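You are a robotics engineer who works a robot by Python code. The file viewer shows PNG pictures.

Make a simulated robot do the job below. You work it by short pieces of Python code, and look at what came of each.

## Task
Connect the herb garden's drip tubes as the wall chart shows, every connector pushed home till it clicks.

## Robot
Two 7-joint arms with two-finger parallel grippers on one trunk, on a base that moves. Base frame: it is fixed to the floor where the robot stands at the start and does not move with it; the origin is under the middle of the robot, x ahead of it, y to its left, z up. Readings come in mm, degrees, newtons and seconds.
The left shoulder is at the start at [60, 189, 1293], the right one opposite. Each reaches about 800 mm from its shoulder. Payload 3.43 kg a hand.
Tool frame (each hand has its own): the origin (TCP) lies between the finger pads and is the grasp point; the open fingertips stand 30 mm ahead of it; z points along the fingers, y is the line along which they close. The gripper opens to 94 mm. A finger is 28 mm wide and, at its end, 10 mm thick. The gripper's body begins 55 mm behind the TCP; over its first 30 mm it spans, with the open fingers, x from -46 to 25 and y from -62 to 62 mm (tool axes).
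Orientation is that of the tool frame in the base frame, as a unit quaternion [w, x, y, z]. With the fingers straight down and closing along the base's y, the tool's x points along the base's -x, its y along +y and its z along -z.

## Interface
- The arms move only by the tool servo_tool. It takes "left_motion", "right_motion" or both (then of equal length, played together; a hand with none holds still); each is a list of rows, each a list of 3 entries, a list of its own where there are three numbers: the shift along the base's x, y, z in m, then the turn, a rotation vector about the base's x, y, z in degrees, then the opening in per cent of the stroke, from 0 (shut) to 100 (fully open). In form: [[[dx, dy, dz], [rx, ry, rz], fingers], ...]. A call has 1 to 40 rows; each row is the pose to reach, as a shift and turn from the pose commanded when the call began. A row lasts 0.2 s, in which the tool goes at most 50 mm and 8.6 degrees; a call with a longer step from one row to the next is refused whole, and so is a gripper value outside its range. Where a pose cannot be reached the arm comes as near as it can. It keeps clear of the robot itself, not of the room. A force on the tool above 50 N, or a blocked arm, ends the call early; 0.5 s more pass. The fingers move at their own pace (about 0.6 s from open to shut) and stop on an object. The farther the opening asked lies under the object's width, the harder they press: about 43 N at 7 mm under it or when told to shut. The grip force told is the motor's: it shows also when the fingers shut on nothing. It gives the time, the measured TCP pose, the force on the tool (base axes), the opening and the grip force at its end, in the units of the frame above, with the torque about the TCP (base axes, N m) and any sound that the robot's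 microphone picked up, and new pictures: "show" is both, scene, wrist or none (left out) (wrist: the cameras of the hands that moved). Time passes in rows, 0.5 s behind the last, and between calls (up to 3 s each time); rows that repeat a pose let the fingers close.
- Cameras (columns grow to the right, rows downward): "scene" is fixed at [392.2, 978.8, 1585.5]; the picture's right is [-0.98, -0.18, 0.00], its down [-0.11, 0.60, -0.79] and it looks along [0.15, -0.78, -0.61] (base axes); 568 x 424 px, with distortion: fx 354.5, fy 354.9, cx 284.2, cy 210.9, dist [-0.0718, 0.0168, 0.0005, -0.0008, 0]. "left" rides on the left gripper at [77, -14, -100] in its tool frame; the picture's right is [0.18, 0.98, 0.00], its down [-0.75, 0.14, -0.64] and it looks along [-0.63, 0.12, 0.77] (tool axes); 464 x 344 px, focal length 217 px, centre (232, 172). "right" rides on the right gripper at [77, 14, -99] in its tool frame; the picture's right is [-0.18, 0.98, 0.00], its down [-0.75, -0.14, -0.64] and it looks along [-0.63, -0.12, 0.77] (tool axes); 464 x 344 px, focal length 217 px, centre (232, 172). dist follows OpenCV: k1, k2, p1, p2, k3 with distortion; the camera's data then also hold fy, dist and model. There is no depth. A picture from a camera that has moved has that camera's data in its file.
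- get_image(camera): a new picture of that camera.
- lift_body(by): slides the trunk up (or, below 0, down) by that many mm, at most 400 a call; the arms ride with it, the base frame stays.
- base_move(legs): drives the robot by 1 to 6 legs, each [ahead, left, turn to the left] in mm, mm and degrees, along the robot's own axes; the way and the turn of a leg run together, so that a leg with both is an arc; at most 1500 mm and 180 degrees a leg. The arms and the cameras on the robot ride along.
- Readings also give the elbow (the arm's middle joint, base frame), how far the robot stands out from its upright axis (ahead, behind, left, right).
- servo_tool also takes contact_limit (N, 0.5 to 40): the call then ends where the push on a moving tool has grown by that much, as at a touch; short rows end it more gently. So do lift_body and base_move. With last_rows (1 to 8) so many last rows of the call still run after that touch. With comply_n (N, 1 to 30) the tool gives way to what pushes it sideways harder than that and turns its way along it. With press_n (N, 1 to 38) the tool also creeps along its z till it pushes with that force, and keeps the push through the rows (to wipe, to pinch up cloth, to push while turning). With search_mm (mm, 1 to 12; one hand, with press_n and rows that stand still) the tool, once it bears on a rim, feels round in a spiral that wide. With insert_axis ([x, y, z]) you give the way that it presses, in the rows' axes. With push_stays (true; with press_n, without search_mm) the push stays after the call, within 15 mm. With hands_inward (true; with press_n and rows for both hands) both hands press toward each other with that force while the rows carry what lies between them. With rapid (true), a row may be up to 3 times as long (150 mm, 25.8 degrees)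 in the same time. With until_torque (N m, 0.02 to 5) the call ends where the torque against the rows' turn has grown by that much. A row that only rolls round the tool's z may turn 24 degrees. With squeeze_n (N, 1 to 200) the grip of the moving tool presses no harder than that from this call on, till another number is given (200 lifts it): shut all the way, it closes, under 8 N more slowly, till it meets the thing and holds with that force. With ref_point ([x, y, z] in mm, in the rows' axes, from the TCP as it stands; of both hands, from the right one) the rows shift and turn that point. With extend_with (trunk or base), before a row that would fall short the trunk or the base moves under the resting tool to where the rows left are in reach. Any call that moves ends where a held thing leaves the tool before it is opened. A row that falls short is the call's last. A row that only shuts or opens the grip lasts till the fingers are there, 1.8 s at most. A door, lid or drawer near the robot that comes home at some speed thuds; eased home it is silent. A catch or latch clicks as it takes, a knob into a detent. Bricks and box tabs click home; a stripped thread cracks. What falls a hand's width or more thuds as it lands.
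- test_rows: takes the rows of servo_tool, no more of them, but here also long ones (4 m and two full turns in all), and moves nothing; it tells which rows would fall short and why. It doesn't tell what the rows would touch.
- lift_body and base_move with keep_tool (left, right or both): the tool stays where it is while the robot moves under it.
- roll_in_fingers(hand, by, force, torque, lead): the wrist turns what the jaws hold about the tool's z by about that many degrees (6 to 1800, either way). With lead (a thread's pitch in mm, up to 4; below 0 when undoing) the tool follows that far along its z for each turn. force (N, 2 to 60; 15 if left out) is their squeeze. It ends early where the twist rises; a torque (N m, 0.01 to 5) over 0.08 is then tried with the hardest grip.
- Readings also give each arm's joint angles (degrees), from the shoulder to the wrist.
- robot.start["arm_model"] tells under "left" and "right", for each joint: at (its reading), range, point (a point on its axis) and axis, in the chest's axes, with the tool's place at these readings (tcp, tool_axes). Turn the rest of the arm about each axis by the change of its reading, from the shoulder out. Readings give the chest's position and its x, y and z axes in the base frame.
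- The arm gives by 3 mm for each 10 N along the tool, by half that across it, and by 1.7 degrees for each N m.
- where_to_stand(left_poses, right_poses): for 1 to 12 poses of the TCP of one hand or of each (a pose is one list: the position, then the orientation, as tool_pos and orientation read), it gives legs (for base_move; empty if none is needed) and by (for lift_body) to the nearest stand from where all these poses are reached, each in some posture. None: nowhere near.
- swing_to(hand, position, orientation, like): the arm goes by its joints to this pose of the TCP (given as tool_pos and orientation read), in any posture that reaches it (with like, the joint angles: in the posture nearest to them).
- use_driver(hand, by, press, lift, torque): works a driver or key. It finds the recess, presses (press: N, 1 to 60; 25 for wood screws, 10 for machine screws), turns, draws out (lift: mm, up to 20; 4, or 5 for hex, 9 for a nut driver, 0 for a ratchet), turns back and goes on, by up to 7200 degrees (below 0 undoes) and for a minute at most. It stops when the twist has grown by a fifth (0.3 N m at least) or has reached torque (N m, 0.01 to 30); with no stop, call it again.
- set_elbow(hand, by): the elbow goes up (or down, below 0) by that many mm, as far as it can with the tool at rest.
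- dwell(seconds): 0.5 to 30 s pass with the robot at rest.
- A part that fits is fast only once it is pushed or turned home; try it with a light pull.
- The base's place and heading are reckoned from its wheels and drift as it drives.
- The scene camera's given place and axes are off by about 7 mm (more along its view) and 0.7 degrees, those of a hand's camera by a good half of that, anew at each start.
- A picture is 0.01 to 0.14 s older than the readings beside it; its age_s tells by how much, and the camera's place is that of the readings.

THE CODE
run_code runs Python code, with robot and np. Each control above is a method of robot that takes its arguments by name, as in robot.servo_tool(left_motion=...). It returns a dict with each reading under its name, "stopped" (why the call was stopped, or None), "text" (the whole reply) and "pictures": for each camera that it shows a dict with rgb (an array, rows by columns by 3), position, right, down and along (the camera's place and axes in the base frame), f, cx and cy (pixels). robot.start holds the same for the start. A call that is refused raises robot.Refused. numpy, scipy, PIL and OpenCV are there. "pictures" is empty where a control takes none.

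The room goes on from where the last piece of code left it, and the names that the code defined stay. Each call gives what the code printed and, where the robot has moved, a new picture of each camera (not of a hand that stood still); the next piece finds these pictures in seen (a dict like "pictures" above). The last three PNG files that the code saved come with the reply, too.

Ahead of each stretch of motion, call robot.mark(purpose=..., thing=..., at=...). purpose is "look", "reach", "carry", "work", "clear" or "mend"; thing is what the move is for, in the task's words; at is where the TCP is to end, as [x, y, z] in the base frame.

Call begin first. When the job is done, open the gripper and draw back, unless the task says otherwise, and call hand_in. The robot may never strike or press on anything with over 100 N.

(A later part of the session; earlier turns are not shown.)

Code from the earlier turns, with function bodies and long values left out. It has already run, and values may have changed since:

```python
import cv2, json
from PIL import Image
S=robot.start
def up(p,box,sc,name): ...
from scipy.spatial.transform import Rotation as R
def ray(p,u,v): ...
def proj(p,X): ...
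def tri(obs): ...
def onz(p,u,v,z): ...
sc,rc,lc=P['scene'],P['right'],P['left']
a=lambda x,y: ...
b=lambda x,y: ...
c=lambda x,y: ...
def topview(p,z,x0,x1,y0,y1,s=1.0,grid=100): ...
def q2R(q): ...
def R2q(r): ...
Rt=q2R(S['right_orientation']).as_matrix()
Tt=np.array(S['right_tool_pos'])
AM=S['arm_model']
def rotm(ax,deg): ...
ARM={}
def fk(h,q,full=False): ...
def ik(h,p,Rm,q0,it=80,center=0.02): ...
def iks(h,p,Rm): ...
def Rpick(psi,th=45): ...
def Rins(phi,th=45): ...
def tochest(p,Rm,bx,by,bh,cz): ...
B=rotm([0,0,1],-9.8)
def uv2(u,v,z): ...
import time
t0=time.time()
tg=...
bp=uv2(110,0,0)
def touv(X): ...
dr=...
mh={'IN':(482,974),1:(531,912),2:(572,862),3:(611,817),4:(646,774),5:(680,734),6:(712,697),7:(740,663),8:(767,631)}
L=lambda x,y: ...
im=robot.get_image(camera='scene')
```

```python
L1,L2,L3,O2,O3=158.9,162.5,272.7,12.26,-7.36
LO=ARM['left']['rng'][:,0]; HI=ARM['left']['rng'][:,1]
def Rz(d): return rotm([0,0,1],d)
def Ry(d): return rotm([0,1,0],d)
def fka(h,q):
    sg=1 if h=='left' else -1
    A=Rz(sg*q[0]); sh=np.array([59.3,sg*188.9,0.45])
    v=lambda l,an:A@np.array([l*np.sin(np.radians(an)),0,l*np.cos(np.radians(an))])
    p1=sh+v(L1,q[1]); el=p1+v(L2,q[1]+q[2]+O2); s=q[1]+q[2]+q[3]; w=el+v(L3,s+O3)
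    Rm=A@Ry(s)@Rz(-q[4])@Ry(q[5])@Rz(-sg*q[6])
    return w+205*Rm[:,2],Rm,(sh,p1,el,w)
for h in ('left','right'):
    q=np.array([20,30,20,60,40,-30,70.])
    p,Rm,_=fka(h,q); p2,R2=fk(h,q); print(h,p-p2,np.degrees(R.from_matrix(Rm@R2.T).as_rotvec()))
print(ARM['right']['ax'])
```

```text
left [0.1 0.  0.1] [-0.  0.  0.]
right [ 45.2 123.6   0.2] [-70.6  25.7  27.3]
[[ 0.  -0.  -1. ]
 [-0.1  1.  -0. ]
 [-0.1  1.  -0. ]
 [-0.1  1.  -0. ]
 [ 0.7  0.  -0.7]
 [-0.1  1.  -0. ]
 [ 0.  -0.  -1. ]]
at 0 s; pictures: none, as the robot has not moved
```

```python
def fka(h,q):
    sg=1 if h=='left' else -1
    A=Rz(sg*q[0]); sh=np.array([59.3,sg*188.9,0.45])
    v=lambda l,an:A@np.array([l*np.sin(np.radians(an)),0,l*np.cos(np.radians(an))])
    p1=sh+v(L1,q[1]); el=p1+v(L2,q[1]+q[2]+O2); s=q[1]+q[2]+q[3]; w=el+v(L3,s+O3)
    Rm=A@Ry(s)@Rz(-sg*q[4])@Ry(q[5])@Rz(-sg*q[6])
    return w+205*Rm[:,2],Rm,(sh,p1,el,w)
q=np.array([20,30,20,60,40,-30,70.]); print(fka('right',q)[0]-fk('right',q)[0])
def wrap(x): return (x+180)%360-180
def ika(h,p,Rm,ds=3):
    sg=1 if h=='left' else -1
    w=p-205*Rm[:,2]-np.array([59.3,sg*188.9,0.45]); yaw=np.degrees(np.arctan2(w[1],w[0])); r=np.hypot(w[0],w[1]); out=[]
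    for s in np.arange(70,215,ds):
        er=r-L3*np.sin(np.radians(s+O3)); eh=w[2]-L3*np.cos(np.radians(s+O3))
        cs=(er*er+eh*eh-L1*L1-L2*L2)/(2*L1*L2)
        if abs(cs)>1: continue
        g=np.arccos(cs); q2=np.degrees(np.arctan2(er,eh)-np.arctan2(L2*np.sin(g),L1+L2*np.cos(g))); q3=np.degrees(g)-O2; q4=s-q2-q3
        M=(Rz(yaw)@Ry(s)).T@Rm
        be=np.degrees(np.arccos(np.clip(M[2,2],-1,1))); al=np.degrees(np.arctan2(M[1,2],M[0,2])); ga=np.degrees(np.arctan2(M[2,1],-M[2,0]))
        for A_,B_,G_ in ((al,be,ga),(al+180,-be,ga+180)):
            q=np.array([sg*yaw,q2,q3,q4,wrap(-sg*A_),B_,wrap(-sg*G_)])
            if (q>=LO).all() and (q<=HI).all(): out.append(q)
    return np.array(out).reshape(-1,7)
def margin(q): return np.minimum(q-LO,HI-q).min(-1)
def fams(h,p,Rm):
    Q=ika(h,p,Rm); o=[]
    for sgn in (1,-1):
        for s5 in (1,-1):
            m=(Q[:,5]*sgn>0)&(Q[:,4]*s5>=0)
            if m.any(): k=np.argmax(margin(Q[m])); o.append((np.round(Q[m][k]).astype(int).tolist(),int(margin(Q[m][k]))))
    return o
def stand(ub,vb,hb,cz):
    bp=uv2(ub,vb,0); return (bp[0],bp[1],hb-9.8,cz)
def pickuv(u,v,psi,th=45): 
    Rm=Rpick(psi-9.8,th); return uv2(u,v,796)-25*Rm[:,2]+10*Rm[:,0],Rm
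def insuv(u,v,z,phi,th=45):
    Rm=Rins(phi-9.8,th); return uv2(u,v,z+26)-25*Rm[:,2]+10*Rm[:,0],Rm
for cz in (1100,1180):
  st=stand(140,0,0,cz); print('cz',cz)
  for n,(p,Rm) in {'T3':pickuv(600,-250,0),'orange':insuv(831,-322,905,-30),'p7':insuv(748,-187,836,0),'p7y':insuv(748,-187,836,-20),'red':insuv(831,-251,905,-25),'white':insuv(831,-109,905,-20),'p5':insuv(748,-62,836,-10),'B':pickuv(640,-100,60),'B2':pickuv(640,-100,100),'B3':pickuv(600,-100,130),'T4':pickuv(515,-165,35),'T1':pickuv(635,-10,-100),'T2':pickuv(440,-125,-125)}.items():
    print(n,'R',*fams('right',*tochest(p,Rm,*st)))
    print(n,'L',*fams('left',*tochest(p,Rm,*st)))
```

```text
[ 0.1 -0.2  0.2]
cz 1100
T3 R ([14, 3, 87, 79, 162, 34, 5], 1)
T3 L ([-61, 67, 13, 62, -75, 40, -57], 15) ([-61, 61, 27, 51, 108, -41, 118], 48)
orange R ([6, 41, 27, 64, -75, 18, 92], 37) ([6, 41, 27, 64, 105, -18, -88], 53)
orange L
p7 R ([0, 36, 30, 93, 0, -25, 0], 53)
p7 L ([-45, 63, 17, 50, -66, 33, 97], 22) ([-45, 63, 17, 50, 114, -33, -83], 43)
p7y R ([-9, 22, 63, 63, -114, 22, 137], 32) ([-9, 37, 32, 88, 49, -27, -25], 54)
p7y L ([-39, 53, 27, 56, -87, 13, 101], 41) ([-39, 53, 27, 56, 93, -13, -79], 53)
red R ([-1, 42, 21, 72, -84, 18, 102], 36) ([-1, 37, 35, 61, 105, -19, -87], 54)
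red L
white R ([-16, 44, 22, 66, -73, 26, 99], 29) ([-16, 39, 35, 56, 113, -27, -88], 51)
white L ([-27, 51, 24, 49, -24, 12, 28], 42) ([-27, 58, 7, 62, 149, -10, -145], 14)
p5 R ([-22, 25, 61, 58, -103, 23, 128], 32) ([-22, 40, 30, 84, 59, -26, -32], 56)
p5 L ([-30, 33, 53, 56, -110, 15, 125], 40) ([-30, 42, 33, 74, 52, -18, -36], 58)
B R ([7, 31, 58, 72, 91, 41, 29], 14) ([7, 26, 66, 64, -92, -41, -146], 25)
B L ([-49, 80, 12, 32, 137, -78, 127], 26)
B2 R ([8, 50, 44, 48, -132, -65, -140], 32)
B2 L
B3 R ([3, 66, 14, 62, -148, -75, -152], 16)
B3 L
T4 R ([19, 3, 83, 95, 127, 46, -1], 9) ([19, 42, 32, 128, -41, -60, 159], 12)
T4 L ([-67, 54, 36, 51, 129, -62, 137], 34)
T1 R ([-36, 87, 7, 24, 150, -97, 142], 13)
T1 L ([-6, 63, 11, 78, 61, 54, 37], 1) ([-6, 47, 49, 46, -124, -58, -134], 38)
T2 R ([-30, 28, 66, 60, 161, -69, 169], 2)
T2 L ([-29, 59, 4, 106, 74, 47, 15], 7) ([-29, 28, 67, 59, -118, -53, -147], 25)
cz 1180
T3 R
T3 L ([-61, 86, 1, 58, -79, 39, -53], 15) ([-61, 78, 19, 45, 105, -40, 123], 42)
orange R ([6, 50, 33, 56, -94, 17, 112], 38) ([6, 50, 33, 56, 86, -17, -68], 53)
orange L
p7 R ([0, 48, 35, 83, 0, -31, 0], 59)
p7 L ([-45, 77, 15, 41, -71, 32, 103], 23) ([-45, 77, 15, 41, 109, -32, -77], 38)
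p7y R ([-9, 34, 72, 46, -120, 23, 144], 23) ([-9, 49, 35, 79, 41, -31, -16], 59)
p7y L ([-39, 65, 30, 44, -100, 14, 114], 41) ([-39, 69, 19, 54, 69, -14, -54], 44)
red R ([-1, 46, 41, 53, -93, 18, 112], 36) ([-1, 50, 29, 63, 78, -19, -58], 55)
red L
white R ([-16, 59, 13, 70, -92, 25, 120], 30) ([-16, 52, 29, 58, 95, -25, -68], 54)
white L ([-27, 61, 25, 44, -43, 7, 48], 41) ([-27, 66, 11, 56, 114, -5, -109], 36)
p5 R ([-22, 40, 62, 50, -115, 25, 142], 30) ([-22, 52, 32, 76, 50, -30, -22], 57)
p5 L ([-30, 45, 60, 40, -120, 16, 135], 35) ([-30, 55, 31, 67, 40, -22, -24], 57)
B R ([7, 42, 70, 48, 91, 41, 29], 14) ([7, 42, 70, 48, -89, -41, -151], 20)
B L
B2 R ([8, 66, 40, 39, -131, -63, -142], 29)
B2 L
B3 R ([3, 84, 4, 57, -147, -73, -154], 16)
B3 L
T4 R ([19, 23, 88, 76, 131, 49, -7], 5) ([19, 68, 18, 125, -39, -67, 153], 18)
T4 L ([-67, 70, 32, 43, 127, -60, 140], 32)
T1 R
T1 L ([-6, 76, 10, 68, 63, 52, 34], 2) ([-6, 63, 45, 36, -123, -57, -137], 34)
T2 R ([-30, 68, 14, 90, -22, 52, -4], 2) ([-30, 42, 75, 36, 161, -69, 169], 2)
T2 L ([-29, 66, 18, 88, 77, 46, 11], 8) ([-29, 43, 70, 44, -116, -51, -150], 21)
at 0 s; pictures: none, as the robot has not moved
```

```python
for vb in (-60,60,120):
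 for cz in (980,1060):
  st=stand(135,vb,0,cz); print('vb',vb,'cz',cz)
  for n,(p,Rm) in {'T3':pickuv(600,-250,0),'orange':insuv(831,-322,905,-30),'p7':insuv(748,-187,836,-10),'B':pickuv(640,-100,60),'B2':pickuv(640,-100,100),'Br':pickuv(600,-250,-100)}.items():
    print('  ',n,'R',*fams('right',*tochest(p,Rm,*st)))
up(rc,(140,55,300,165),9,'a.png')
up(sc,(285,158,360,215),16,'b.png')
```

```text
vb -60 cz 980
   T3 R
   orange R ([-1, 34, 19, 66, -47, 30, 66], 24) ([-1, 34, 19, 66, 133, -30, -114], 31)
   p7 R ([-13, 24, 23, 95, -105, 17, 123], 38) ([-13, 24, 23, 95, 75, -17, -57], 41)
   B R ([-2, 20, 38, 93, 89, 37, 43], 18) ([-2, 20, 38, 93, -91, -37, -137], 35)
   B2 R ([1, 48, 8, 83, -129, -63, -134], 34)
   Br R ([-19, 48, 4, 90, 139, -70, 145], 25)
vb -60 cz 1060
   T3 R
   orange R ([-1, 43, 15, 73, -67, 24, 89], 31) ([-1, 36, 30, 61, 119, -25, -98], 45)
   p7 R ([-13, 19, 56, 70, -114, 18, 132], 36) ([-13, 29, 35, 87, 51, -21, -32], 47)
   B R ([-2, 17, 70, 64, 89, 37, 43], 18) ([-2, 21, 62, 71, -87, -37, -142], 30)
   B2 R ([1, 47, 34, 60, -128, -61, -136], 35)
   Br R ([-19, 41, 45, 56, 139, -70, 145], 25)
vb 60 cz 980
   T3 R ([26, 8, 42, 113, 143, 30, 15], 21) ([26, -4, 59, 102, -45, -26, -157], 14)
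   orange R ([12, 34, 23, 58, -31, 25, 41], 30) ([12, 43, 3, 72, 145, -22, -135], 18)
   p7 R ([4, 12, 43, 84, -133, 6, 138], 30) ([4, 28, 13, 104, 23, -11, -18], 38)
   B R ([16, 37, 10, 108, 77, 45, 37], 10) ([16, 20, 41, 87, -109, -46, -135], 37)
   B2 R ([15, 51, 8, 78, -138, -72, -139], 26)
   Br R ([-4, 31, 32, 79, 130, -63, 138], 33)
vb 60 cz 1060
   T3 R ([26, 6, 72, 89, 145, 33, 11], 18) ([26, -3, 85, 78, -41, -28, -162], 9)
   orange R ([12, 43, 19, 65, -53, 15, 65], 39) ([12, 43, 19, 65, 127, -15, -115], 37)
   p7 R ([4, 8, 76, 55, -133, 6, 138], 18) ([4, 31, 29, 94, 12, -19, -8], 49)
   B R ([16, 46, 17, 100, 86, 43, 24], 11) ([16, 22, 63, 65, -106, -45, -139], 31)
   B2 R ([15, 57, 18, 67, -136, -68, -143], 27)
   Br R ([-4, 31, 61, 50, 130, -63, 138], 33)
vb 120 cz 980
   T3 R ([36, 8, 47, 102, 121, 29, 28], 25) ([36, 8, 47, 102, -59, -29, -152], 20)
   orange R ([19, 39, 20, 53, -19, 25, 25], 30) ([19, 48, 0, 68, 159, -22, -152], 5)
   p7 R ([13, 11, 49, 77, 115, 2, -117], 28) ([13, 23, 24, 95, -17, -7, 14], 41)
   B R ([24, 40, 7, 104, 68, 49, 40], 5) ([24, 23, 40, 82, -116, -52, -133], 38)
   B2 R ([21, 58, -2, 77, -142, -78, -140], 22)
   Br R ([4, 26, 44, 70, 127, -61, 132], 37)
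vb 120 cz 1060
   T3 R ([36, 12, 66, 85, 129, 32, 19], 22) ([36, 8, 74, 79, -54, -31, -157], 15)
   orange R ([19, 47, 16, 61, -34, 14, 41], 41) ([19, 47, 16, 61, 146, -14, -139], 18)
   p7 R ([13, 9, 80, 48, 115, 2, -117], 15) ([13, 29, 35, 87, -7, -16, 5], 46)
   B R ([24, 50, 11, 99, 76, 46, 28], 8) ([24, 26, 61, 61, -114, -50, -137], 34)
   B2 R ([21, 63, 9, 66, -141, -73, -144], 23)
   Br R ([4, 52, 14, 89, -62, 53, -33], 1) ([4, 34, 52, 59, 124, -58, 138], 34)
at 0 s; pictures: a.png, b.png
```

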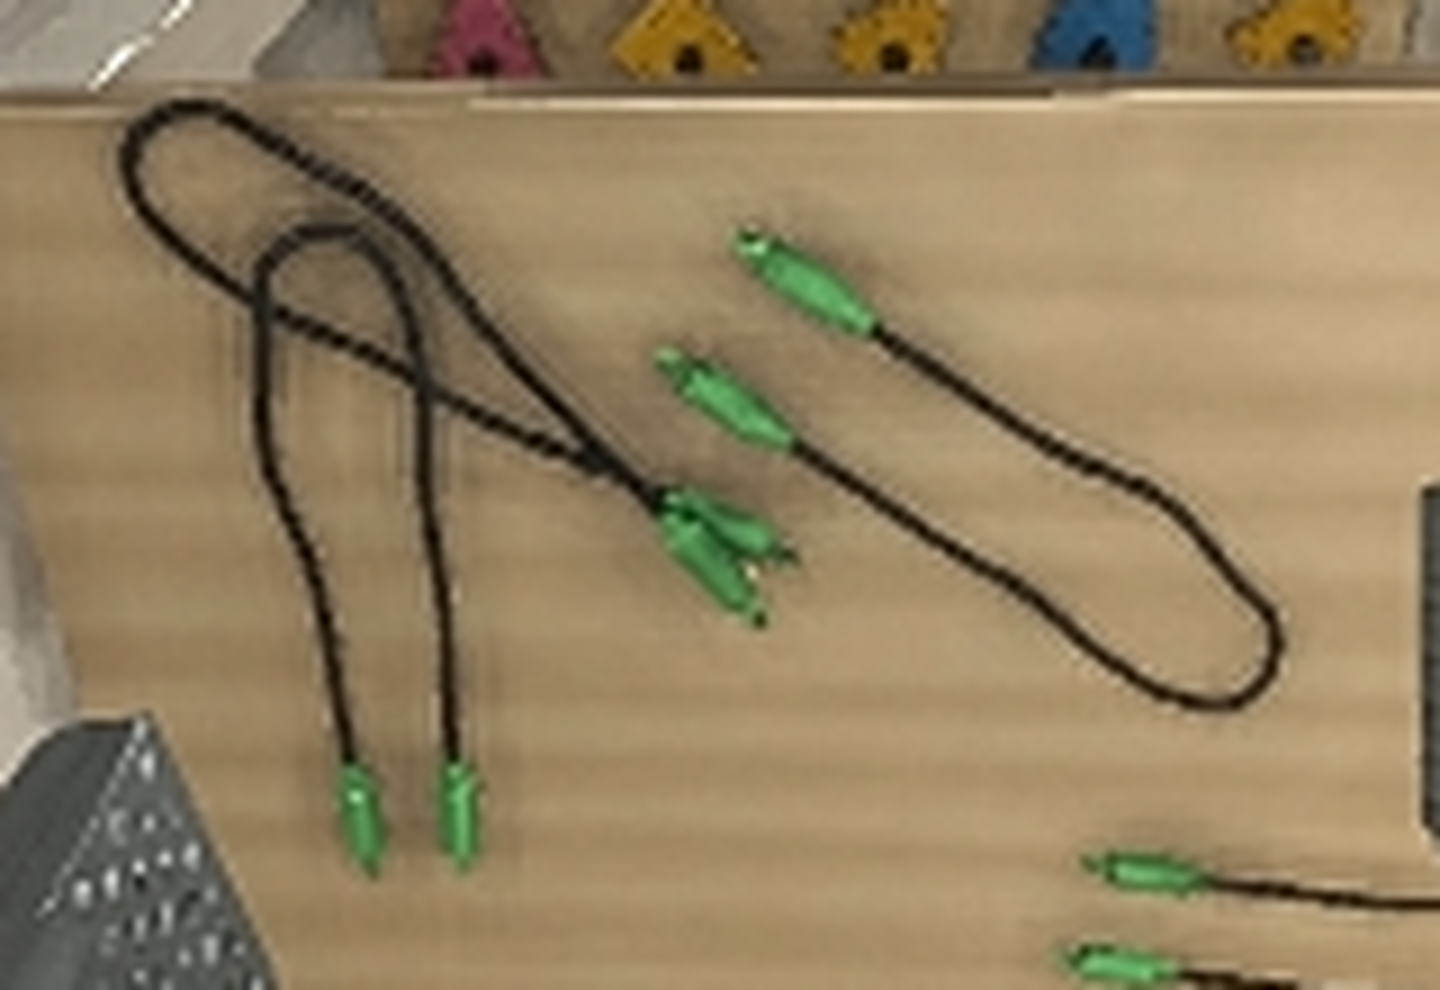

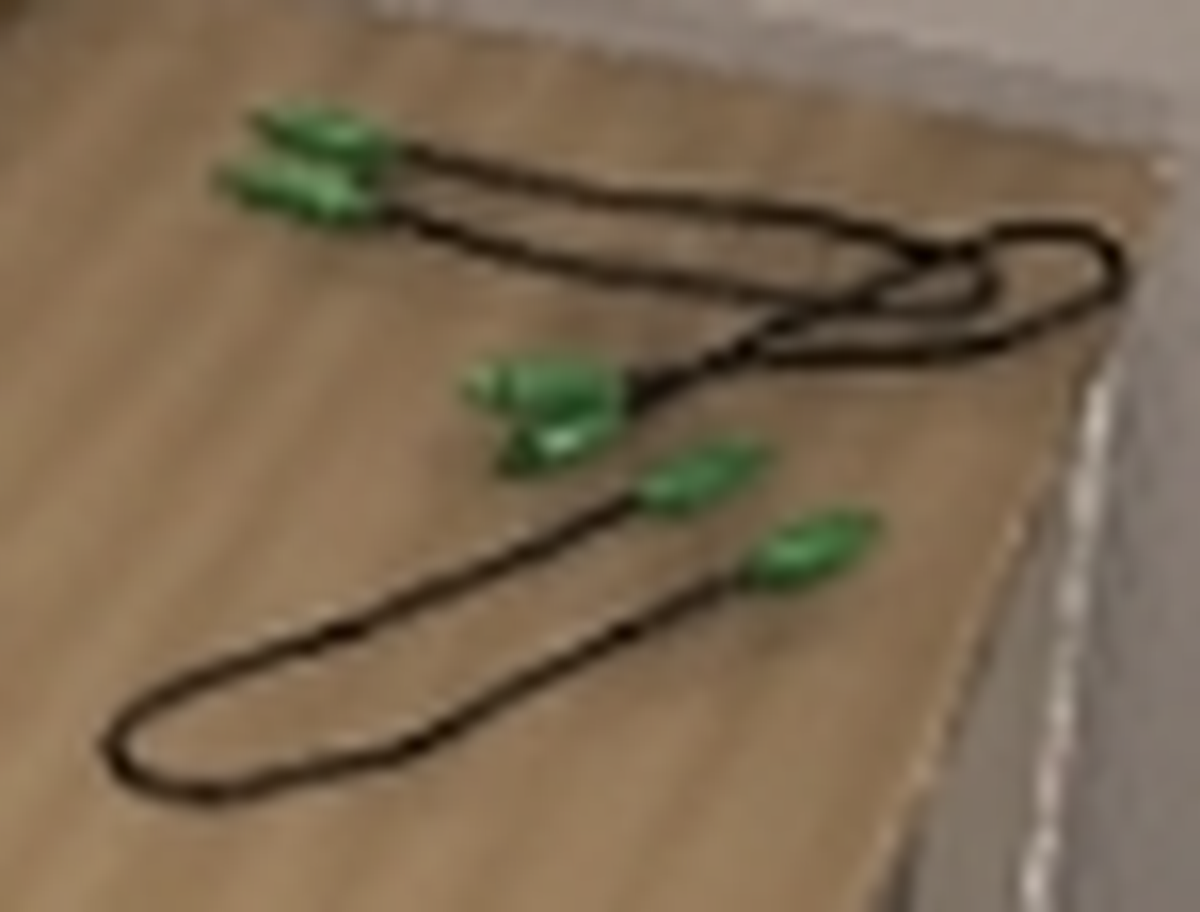

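```python
ST=dict(S); LOG=[]
def upd(r):
    for k,v in r.items():
        if k not in('pictures',): ST[k]=v
    for cam,p in r.get('pictures',{}).items(): addpic(cam,p)
    return r
def pose(h): return np.array(ST[h+'_tool_pos'],float),q2R(ST[h+'_orientation']).as_matrix()
def addpic(cam,p):
    p=dict(p); p['cam']=cam; p['base']=list(ST['robot x, y, heading'])
    if cam!='scene': p['T'],p['R']=pose(cam); p['w']=ST[cam+'_width']
    p['id']=len(LOG); LOG.append(p); return p
def snap(cam):
    return addpic(cam,robot.get_image(camera=cam)['pictures'][cam])
for k in ('scene','right','left'): addpic(k,S['pictures'][k])
def brief(r,h):
    print('t',r.get('clock'),'stop',r.get('stopped'),'| pos',r[h+'_tool_pos'],'uv',touv(r[h+'_tool_pos']),'F',r[h+'_ft_force'],'w',r[h+'_width'],'grip',r[h+'_finger_force'],'q',r[h+'_joint angles'])
    extra=[l for l in r['text'].split('\n') if not any(l.startswith(k) for k in ('clock','left_','right_','trunk travel','robot x','stands out','chest '))]
    if extra: print('   ',' / '.join(extra))
robot.mark(purpose='reach',thing='first black drip tube',at=[540,-345,880])
r=upd(robot.base_move(legs=[[138,49,-9.7]])); print(r['text'])
r=upd(robot.lift_body(by=-232)); print(r['text'])
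```

```text
clock: 1.9
left_tool_pos: [489.4, 109.0, 1269.3]
left_orientation: [-0.002, 0.085, 0.996, 0.0]
left_ft_force: [-0.7, 0.1, -0.4]
left_moment: [-0.01, -0.01, -0.01]
left_width: 93.9
left_finger_force: 0.0
left_joint angles: [-12.8, -0.7, 1.6, 126.2, 0.0, 53.0, 12.8]
left_elbow: [267.1, 200.1, 1610.2]
right_tool_pos: [415.3, -185.1, 1249.6]
right_orientation: [-0.002, 0.085, 0.996, 0.0]
right_ft_force: [0.4, -0.3, 0.6]
right_moment: [0.0, 0.01, 0.04]
right_width: 93.6
right_finger_force: 0.1
right_joint angles: [-3.5, -7.2, 8.4, 130.2, 0.0, 48.6, 3.5]
right_elbow: [191.2, -160.8, 1610.2]
trunk travel left (down, up): [-865.0, 125.0]
robot x, y, heading: [143.0, 39.5, -9.6]
stands out: [375.0, 252.0, 268.0, 267.0]
chest position: [147.5, 37.1, 1293.2]
chest axes: [[0.9854, -0.17, -0.0021], [0.17, 0.9854, -0.0003], [0.0021, -0.0001, 1.0]]
clock: 5.1
left_tool_pos: [484.9, 108.8, 1038.5]
left_orientation: [0.0, 0.085, 0.996, 0.0]
left_ft_force: [-0.6, 0.1, 0.5]
left_moment: [-0.02, -0.01, 0.02]
left_width: 93.9
left_finger_force: 0.1
left_joint angles: [-12.8, -1.3, 2.8, 125.9, 0.0, 52.6, 12.8]
left_elbow: [268.4, 200.8, 1379.1]
right_tool_pos: [412.6, -186.0, 1019.4]
right_orientation: [-0.001, 0.085, 0.996, 0.0]
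right_ft_force: [-0.5, -0.2, 0.2]
right_moment: [-0.02, 0.04, -0.03]
right_width: 93.6
right_finger_force: 0.1
right_joint angles: [-3.4, -6.4, 7.3, 131.1, 0.0, 47.9, 3.4]
right_elbow: [188.0, -162.3, 1381.8]
trunk travel left (down, up): [-633.0, 357.0]
robot x, y, heading: [142.8, 39.5, -9.6]
stands out: [372.0, 253.0, 267.0, 267.0]
chest position: [145.0, 37.2, 1065.0]
chest axes: [[0.9854, -0.17, -0.0005], [0.17, 0.9854, 0.0001], [0.0004, -0.0002, 1.0]]
at 5 s; pictures: scene, right, left
```

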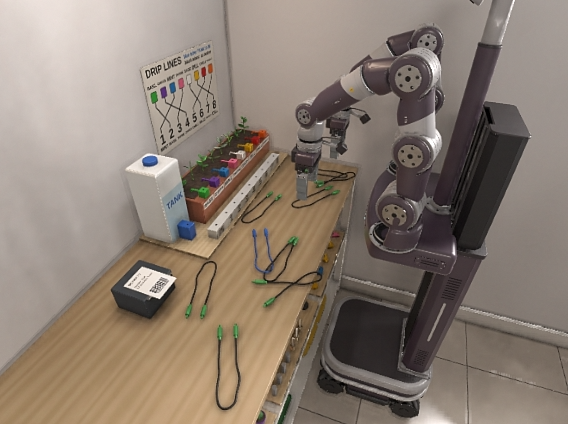

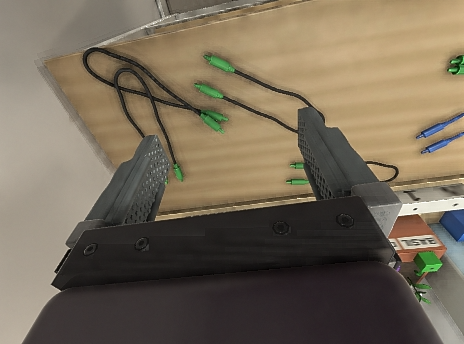

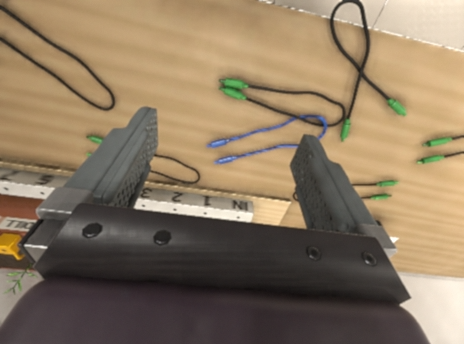

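```python
def getseen():
    return {k:addpic(k,p) for k,p in seen.items()}
P1=getseen()
def zoom(p,box,s,name=None,pts=None,gain=1.0,tick=10):
    x0,y0,x1,y1=[int(round(t)) for t in box]
    M=np.array([[s,0,-(x0-.5)*s-.5+0],[0,s,-(y0-.5)*s-.5]],float)
    im=cv2.warpAffine(p['rgb'],M,(int((x1-x0)*s),int((y1-y0)*s)),flags=cv2.INTER_CUBIC)
    if gain!=1: im=(255*(im/255.)**(1/gain)).astype(np.uint8)
    im=np.ascontiguousarray(im)
    f=lambda u,v:(int(round(M[0,0]*u+M[0,2])),int(round(M[1,1]*v+M[1,2])))
    for u in range(int(np.ceil(x0/tick)*tick),x1,tick):
        cv2.line(im,(f(u,0)[0],0),(f(u,0)[0],8),(255,255,0),1); cv2.putText(im,str(u),(f(u,0)[0]-12,20),0,.4,(255,255,0),1)
    for v in range(int(np.ceil(y0/tick)*tick),y1,tick):
        cv2.line(im,(0,f(0,v)[1]),(8,f(0,v)[1]),(255,255,0),1); cv2.putText(im,str(v),(10,f(0,v)[1]+4),0,.4,(255,255,0),1)
    if pts is not None:
        for u,v in np.array(pts).reshape(-1,2): cv2.drawMarker(im,f(u,v),(255,0,255),cv2.MARKER_CROSS,9,1)
    if name: Image.fromarray(im).save(name)
    return im
def t2w(p,X): return np.asarray(X,float)@p['R'].T+p['T']
def corners(p):
    w=p['w']/2; return t2w(p,[[14,w,30],[-14,w,30],[14,-w,30],[-14,-w,30],[14,w+10,30],[14,-w-10,30]])
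p=P1['right']
zoom(p,(185,40,255,140),12,'a.png')
Image.fromarray(np.hstack([zoom(p,(130,120,190,190),11,pts=proj(p,corners(p))),zoom(p,(280,95,340,165),11,pts=proj(p,corners(p)))])).save('b.png')
p=P1['left']
Image.fromarray(np.hstack([zoom(p,(120,95,180,165),11,pts=proj(p,corners(p))),zoom(p,(275,120,335,190),11,pts=proj(p,corners(p)))])).save('c.png')
for k in ('right','left'):
    for p in (LOG[1] if k=='right' else LOG[2],P1[k]):
        print(k,p['R'].T@(p['position']-p['T']),np.round(p['R'].T@p['along'],4).tolist(),np.round(proj(p,corners(p)),1).tolist())
```

```text
right [  78.1   13.3 -101.1] [-0.631, -0.1171, 0.7668] [[302.6, 107.6], [301.8, 144.6], [162.3, 131.9], [176.5, 163.8], [319.0, 104.8], [148.5, 134.3]]
right [ 76.2  15.6 -99.7] [-0.6329, -0.1186, 0.7652] [[299.7, 105.6], [299.3, 143.3], [157.6, 130.5], [172.5, 162.9], [316.3, 102.7], [143.6, 132.9]]
left [  77.3  -13.7 -100. ] [-0.6308, 0.1165, 0.7671] [[303.4, 131.9], [289.0, 164.1], [161.4, 107.3], [162.3, 144.7], [317.3, 134.3], [145.0, 104.5]]
left [  76.4  -15.  -100.2] [-0.6307, 0.117, 0.7671] [[305.5, 130.8], [290.8, 163.2], [163.3, 106.2], [164.0, 143.8], [319.4, 133.2], [146.8, 103.3]]
at 5 s; pictures: a.png, b.png, c.png
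```

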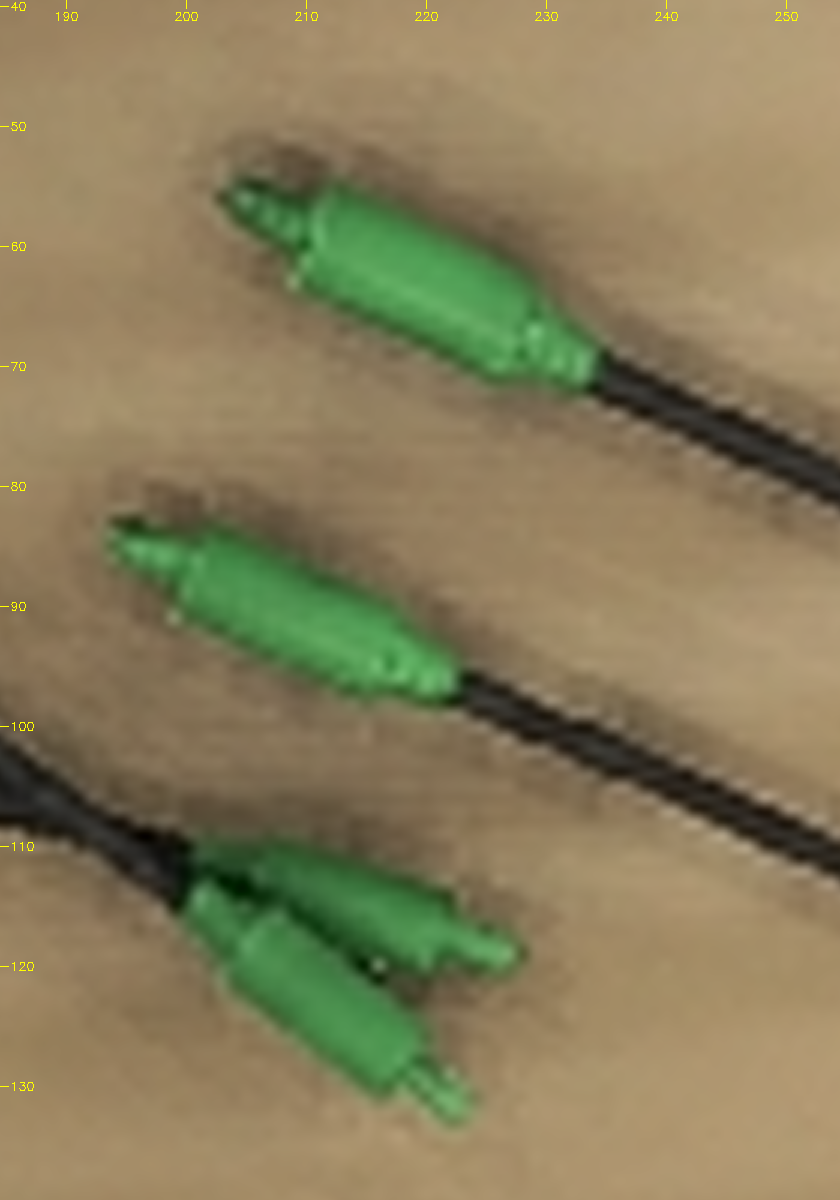

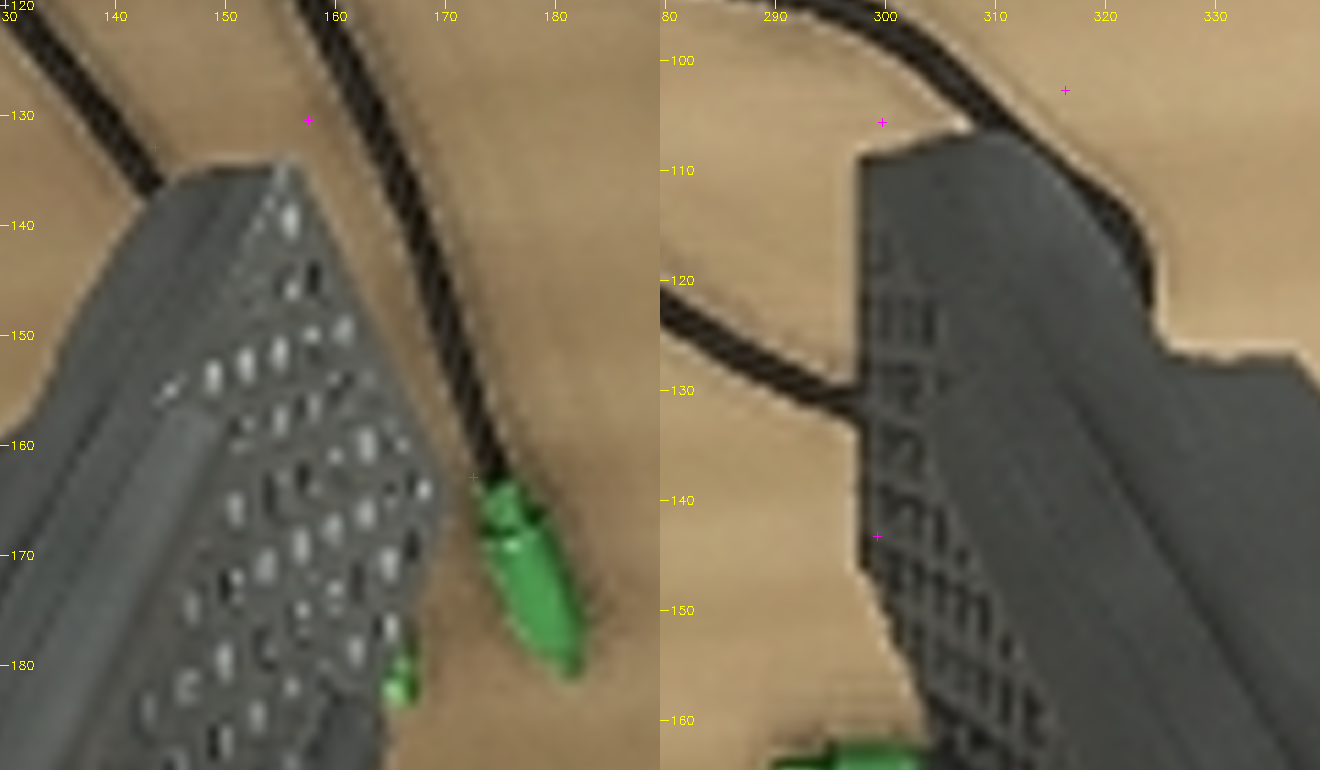

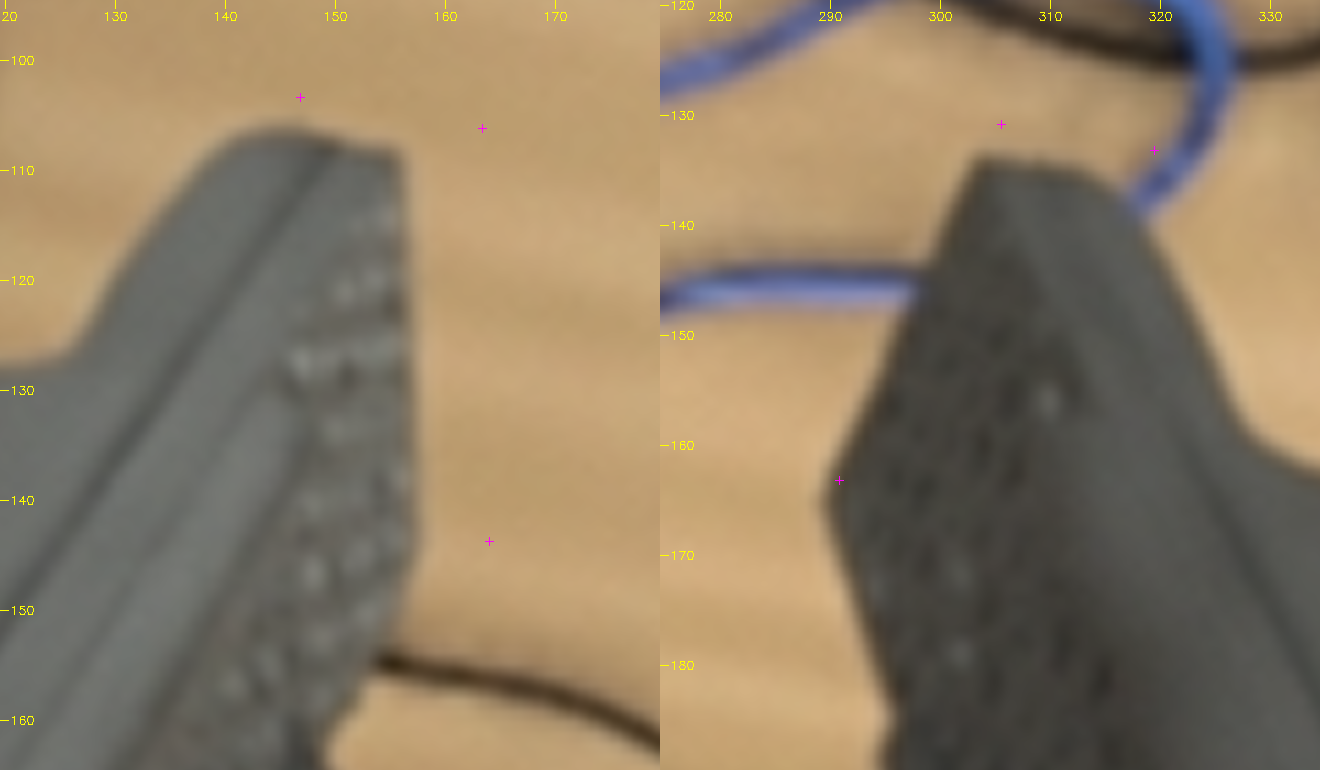

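```python
p=P1['right']
X=np.array([onz(p,u,v,795) for u,v in [(203,55),(210.3,59),(227.5,67),(234,70)]]); print(X,np.linalg.norm(np.diff(X,axis=0),axis=1))
print(np.linalg.norm(onz(p,219,57.7,795)-onz(p,215,66.2,795)))
for k in range(2):
    p=snap('right'); print(p['position'],p['along'].tolist(),p['age_s'])
print(P1['right']['position'])
def chest():
    return np.array(ST['chest position'],float),R.from_matrix(np.array(ST['chest axes']).T).as_matrix()
def w2c(p,Rm):
    c0,C=chest(); return C.T@(np.asarray(p,float)-c0),C.T@Rm
def c2w(p,Rm):
    c0,C=chest(); return c0+C@p,C@Rm
def qnow(h): return np.array(ST[h+'_joint angles'],float)
for h in ('left','right'): print(h,c2w(*fka(h,qnow(h))[:2])[0],ST[h+'_tool_pos'])
for (u,v) in [(174.7,163),(175.7,168),(181,180.5)]: print(onz(P1['right'],u,v,795),touv(onz(P1['right'],u,v,795)))
print(tri([(P1['right'],178,173),c(573,433),b(536,119)]))
print(tri([(P1['right'],218.5,63),c(689,259),b(663,209)]))
```

```text
[[ 389.7 -217.4  795. ]
 [ 397.6 -210.2  795. ]
 [ 415.1 -192.   795. ]
 [ 421.9 -184.9  795. ]] [10.7 25.3  9.8]
12.183498140452253
[ 340.4 -157.7 1119.2] [0.6021, -0.224, -0.7664] 0.11
[ 340.4 -157.7 1119.2] [0.6021, -0.224, -0.7664] 0.11
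[ 340.4 -157.7 1119.2]
left [ 485.9  109.1 1040.5] [484.9, 108.8, 1038.5]
right [ 413.8 -186.2 1021.4] [412.6, -186.0, 1019.4]
[ 536.8 -345.7  795. ] [ 587.8 -249.3  795. ]
[ 548. -350.  795.] [ 599.6 -251.6  795. ]
[ 580.2 -356.4  795. ] [ 632.4 -252.4  795. ]
(array([ 554.6, -348.6,  795.9]), [array([-0. , -2.4]), array([0. , 0.8]), array([-0.2, -0.5])])
(array([ 406.1, -201.4,  793.1]), [array([ 0.3, -0.4]), array([-0.2, -0.2]), array([-0.2, -0.1])])
at 5 s; pictures: none, as the robot has not moved
```

```python
CMD={}
def cmdpose(h): return CMD[h] if CMD.get(h) is not None else pose(h)
def rel_rows(h,poses,grips):
    p0,R0=cmdpose(h); rows=[]; prev=np.zeros(3)
    for (p,Rm),g in zip(poses,grips):
        rv=R.from_matrix(Rm@R0.T).as_rotvec(); n=np.linalg.norm(rv)
        if n>1e-6:
            alt=rv*(1-2*np.pi/n)
            if np.linalg.norm(alt-prev)<np.linalg.norm(rv-prev): rv=alt
        prev=rv
        rows.append([[float(x) for x in (p-p0)/1000],[float(x) for x in np.degrees(rv)],float(np.clip(g,0,100))])
    return rows
def ang(A,Bm): return np.degrees(np.linalg.norm(R.from_matrix(A@Bm.T).as_rotvec()))
def resample(dense,vmax=42,wmax=8.0,ease=True):
    d=np.array([max(np.linalg.norm(b_[0]-a_[0])/vmax,ang(a_[1],b_[1])/wmax) for a_,b_ in zip(dense[:-1],dense[1:])])
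    s=np.r_[0,np.cumsum(d)]; tot=s[-1]
    if ease:
        n=max(2,int(np.ceil(tot+1.0))); w=np.ones(n); w[0]=w[-1]=.5
    else:
        n=max(1,int(np.ceil(tot))); w=np.ones(n)
    ss=np.cumsum(w)/w.sum()*tot; out=[]
    for x in ss:
        i=min(np.searchsorted(s,x,side='right')-1,len(d)-1); f=(x-s[i])/d[i] if d[i]>0 else 1
        a_,b_=dense[i],dense[i+1]
        out.append((a_[0]+(b_[0]-a_[0])*f,R.from_rotvec(f*R.from_matrix(b_[1]@a_[1].T).as_rotvec()).as_matrix()@a_[1]))
    return out
def line(a_,b_,n=30):
    rv=R.from_matrix(b_[1]@a_[1].T).as_rotvec()
    return [(a_[0]+(b_[0]-a_[0])*f,R.from_rotvec(f*rv).as_matrix()@a_[1]) for f in np.linspace(0,1,n)]
def jpath(h,q0,q1,a_,b_,n=60):
    D=[c2w(*fka(h,q0+(q1-q0)*f)[:2]) for f in np.linspace(0,1,n)]
    e0=(a_[0]-D[0][0],R.from_matrix(a_[1]@D[0][1].T).as_rotvec()); e1=(b_[0]-D[-1][0],R.from_matrix(b_[1]@D[-1][1].T).as_rotvec())
    return [(p+e0[0]*(1-f)+e1[0]*f,R.from_rotvec(e0[1]*(1-f)+e1[1]*f).as_matrix()@Rm) for (p,Rm),f in zip(D,np.linspace(0,1,n))]
def nearq(h,P,like):
    Q=ika(h,*w2c(*P),ds=1)
    if not len(Q): return None
    cst=np.linalg.norm((Q-like)*[1,.5,.5,.5,1,1,1],axis=1)+3*np.maximum(0,14-margin(Q))
    return Q[np.argmin(cst)]
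def handpts(h,w=30):
    sg=1 if h=='right' else -1; P=[]
    for x in (-14,14):
        for y in (-w/2-10,w/2+10): P+=[[x,y,30],[x,y*1.3,-10]]
    for x in (-46,25):
        for y in (-62,0,62): P+=[[x,y,-55],[x,y,-85]]
    P+=[[-58,y,z] for y in(-25,25) for z in(-70,-125)]
    P+=[[x,sg*14+y,z] for x,z in((68,-90),(90,-82),(112,-108),(85,-130)) for y in(-24,24)]
    P+=[[48*np.cos(t),48*np.sin(t),z] for t in np.arange(0,6.2,np.pi/4) for z in(-140,-205,-240)]
    return np.array(P,float)
ZT=789.
BOXES={'table':([388,-380,700],[1010,1500,ZT]),'wall':([-500,-900,0],[1500,-375,2500]),'back':([1000,-900,0],[1500,1500,2500]),'manifold':([730,-275,780],[766,285,837]),
 'planter':([810,-360,780],[950,220,882]),'drip':([817,-338,780],[846,192,906]),'tank':([850,235,780],[950,370,1045]),'tankout':([815,288,780],[850,322,852]),'box':([735,470,780],[900,650,870])}
def clear(h,poses,w=30):
    H=handpts(h,w); res={}
    for i,(p,Rm) in enumerate(poses):
        U=(H@Rm.T+p)@B
        for n,(lo,hi) in BOXES.items():
            d=np.linalg.norm(np.maximum(0,np.maximum(np.array(lo)-U,U-np.array(hi))),axis=1).min()
            if d<res.get(n,(1e9,))[0]: res[n]=(int(d),i)
    return {k:v for k,v in res.items() if v[0]<70}
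def gr(mm): return mm/94*100
GRIP={'left':100,'right':100}
def gsched(h,n,g,f0=0,f1=.7):
    if g is None: return [GRIP[h]]*n
    return [GRIP[h]+(g-GRIP[h])*np.clip(((i+1)/n-f0)/(f1-f0),0,1) for i in range(n)]
def test(h,poses):
    r=robot.test_rows(**{h+'_motion':rel_rows(h,poses,[GRIP[h]]*len(poses))}); return r['text']
def play(h,poses,g=None,grips=None,quiet=False,**kw):
    grips=grips if grips is not None else gsched(h,len(poses),g)
    r=upd(robot.servo_tool(**{h+'_motion':rel_rows(h,poses,grips)},**kw)); GRIP[h]=grips[-1]
    p,Rm=pose(h); e=p-poses[-1][0]; ea=ang(Rm,poses[-1][1])
    soft=any(k in kw for k in('press_n','comply_n'))
    CMD[h]=poses[-1] if (r['stopped'] is None and not soft and np.linalg.norm(e)<5) else None
    if not quiet: brief(r,h); print('    err',e,round(ea,2))
    return r
def pickpose(sh,psi,th=45,s=21.0,gap=0.0,zt=None):
    # sh: xy of the connector's shoulder; the fingers' low corner goes s mm behind it
    Rm=Rpick(psi,th); a_=np.array([np.cos(np.radians(psi)),np.sin(np.radians(psi)),0])
    corner=np.array([sh[0],sh[1],(ZT if zt is None else zt)+gap])-s*a_
    return corner-Rm@np.array([-14,0,30.]),Rm
h='right'
pk=pickpose([569,-352.5],-11); hov=(pk[0]+[0,0,55],pk[1])
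print(fams(h,*w2c(*hov)),fams(h,*w2c(*pk)))
q1=nearq(h,hov,np.array([26,6,72,89,145,33,11])); print(q1)
path=resample(jpath(h,qnow(h),q1,cmdpose(h),hov)); print(len(path),clear(h,path))
for p_,_ in path[::3]: print(touv(p_))
print(test(h,path+[pk]))
```

```text
[([26, 2, 60, 101, 144, 30, 14], 19), ([26, -8, 74, 91, -43, -26, -158], 9)] [([26, 5, 75, 87, 147, 33, 11], 16), ([26, -4, 88, 76, -39, -28, -162], 7)]
[ 25.7   0.4  62.2  99.4 143.3  29.4  15.1]
24 {'table': (55, 23), 'wall': (63, 23)}
[ 439.7 -107.2 1016.1]
[ 457.3  -77.2 1001.2]
[487.7 -61.  991.6]
[525.  -62.9 982.5]
[561.4 -83.9 969.9]
[ 589.5 -121.6  951.3]
[ 603.  -170.6  925.6]
[ 598.1 -223.9  893.3]
every row is in reach
at 5 s; pictures: scene
```

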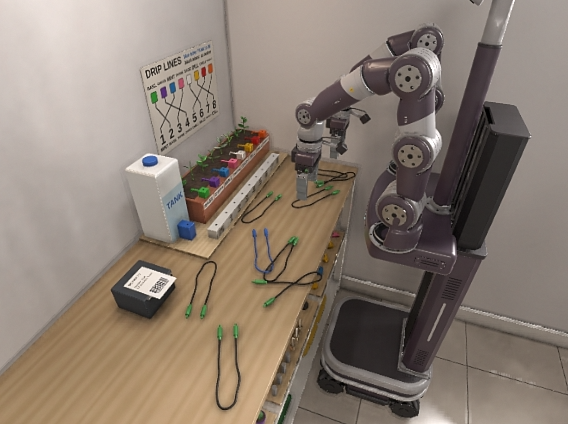

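```python
robot.mark(purpose='reach',thing='first black tube, connector for PARSLEY',at=[float(x) for x in pk[0]])
r=play('right',path,g=gr(27))
```

```text
t 11.0 stop None | pos [538.3, -346.0, 875.0] uv [ 589.3 -249.3  875. ] F [0.2, 1.6, 0.4] w 27.0 grip 0.1 q [25.4, 15.7, 38.9, 115.1, 150.2, 35.7, 7.3]
    right joints allow a turn about the tool's z of: [170.0, -200.0]
    err [ 1.   0.3 -0.1] 0.1
at 11 s; pictures: scene, right
```

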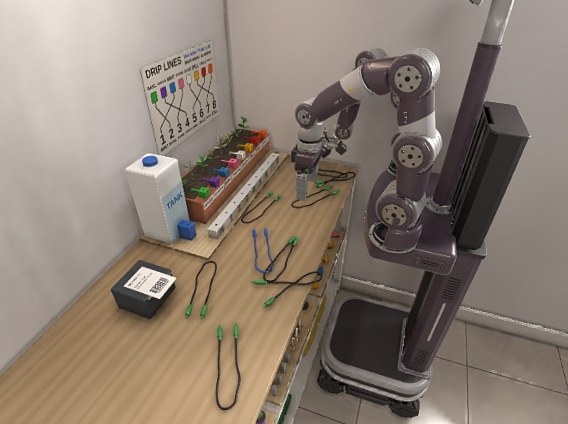

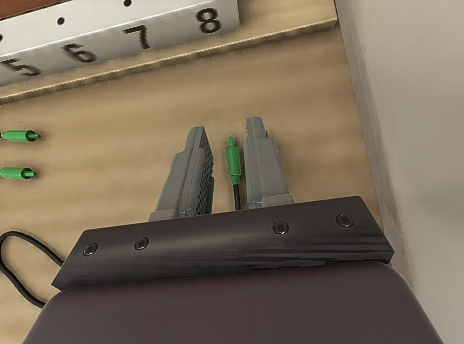

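```python
P2=getseen(); p=P2['right']
print(p['R'].T@(p['position']-p['T']), cmdpose('right')[1].T@(p['position']-cmdpose('right')[0]))
zoom(p,(185,105,275,205),11,'a.png',pts=proj(p,corners(p)))
zoom(p,(0,0,250,190),5,'b.png',tick=20)
```

```text
[ 77.9  14.2 -99.9] [ 78.5  13.8 -99.1]
at 11 s; pictures: a.png, b.png
```

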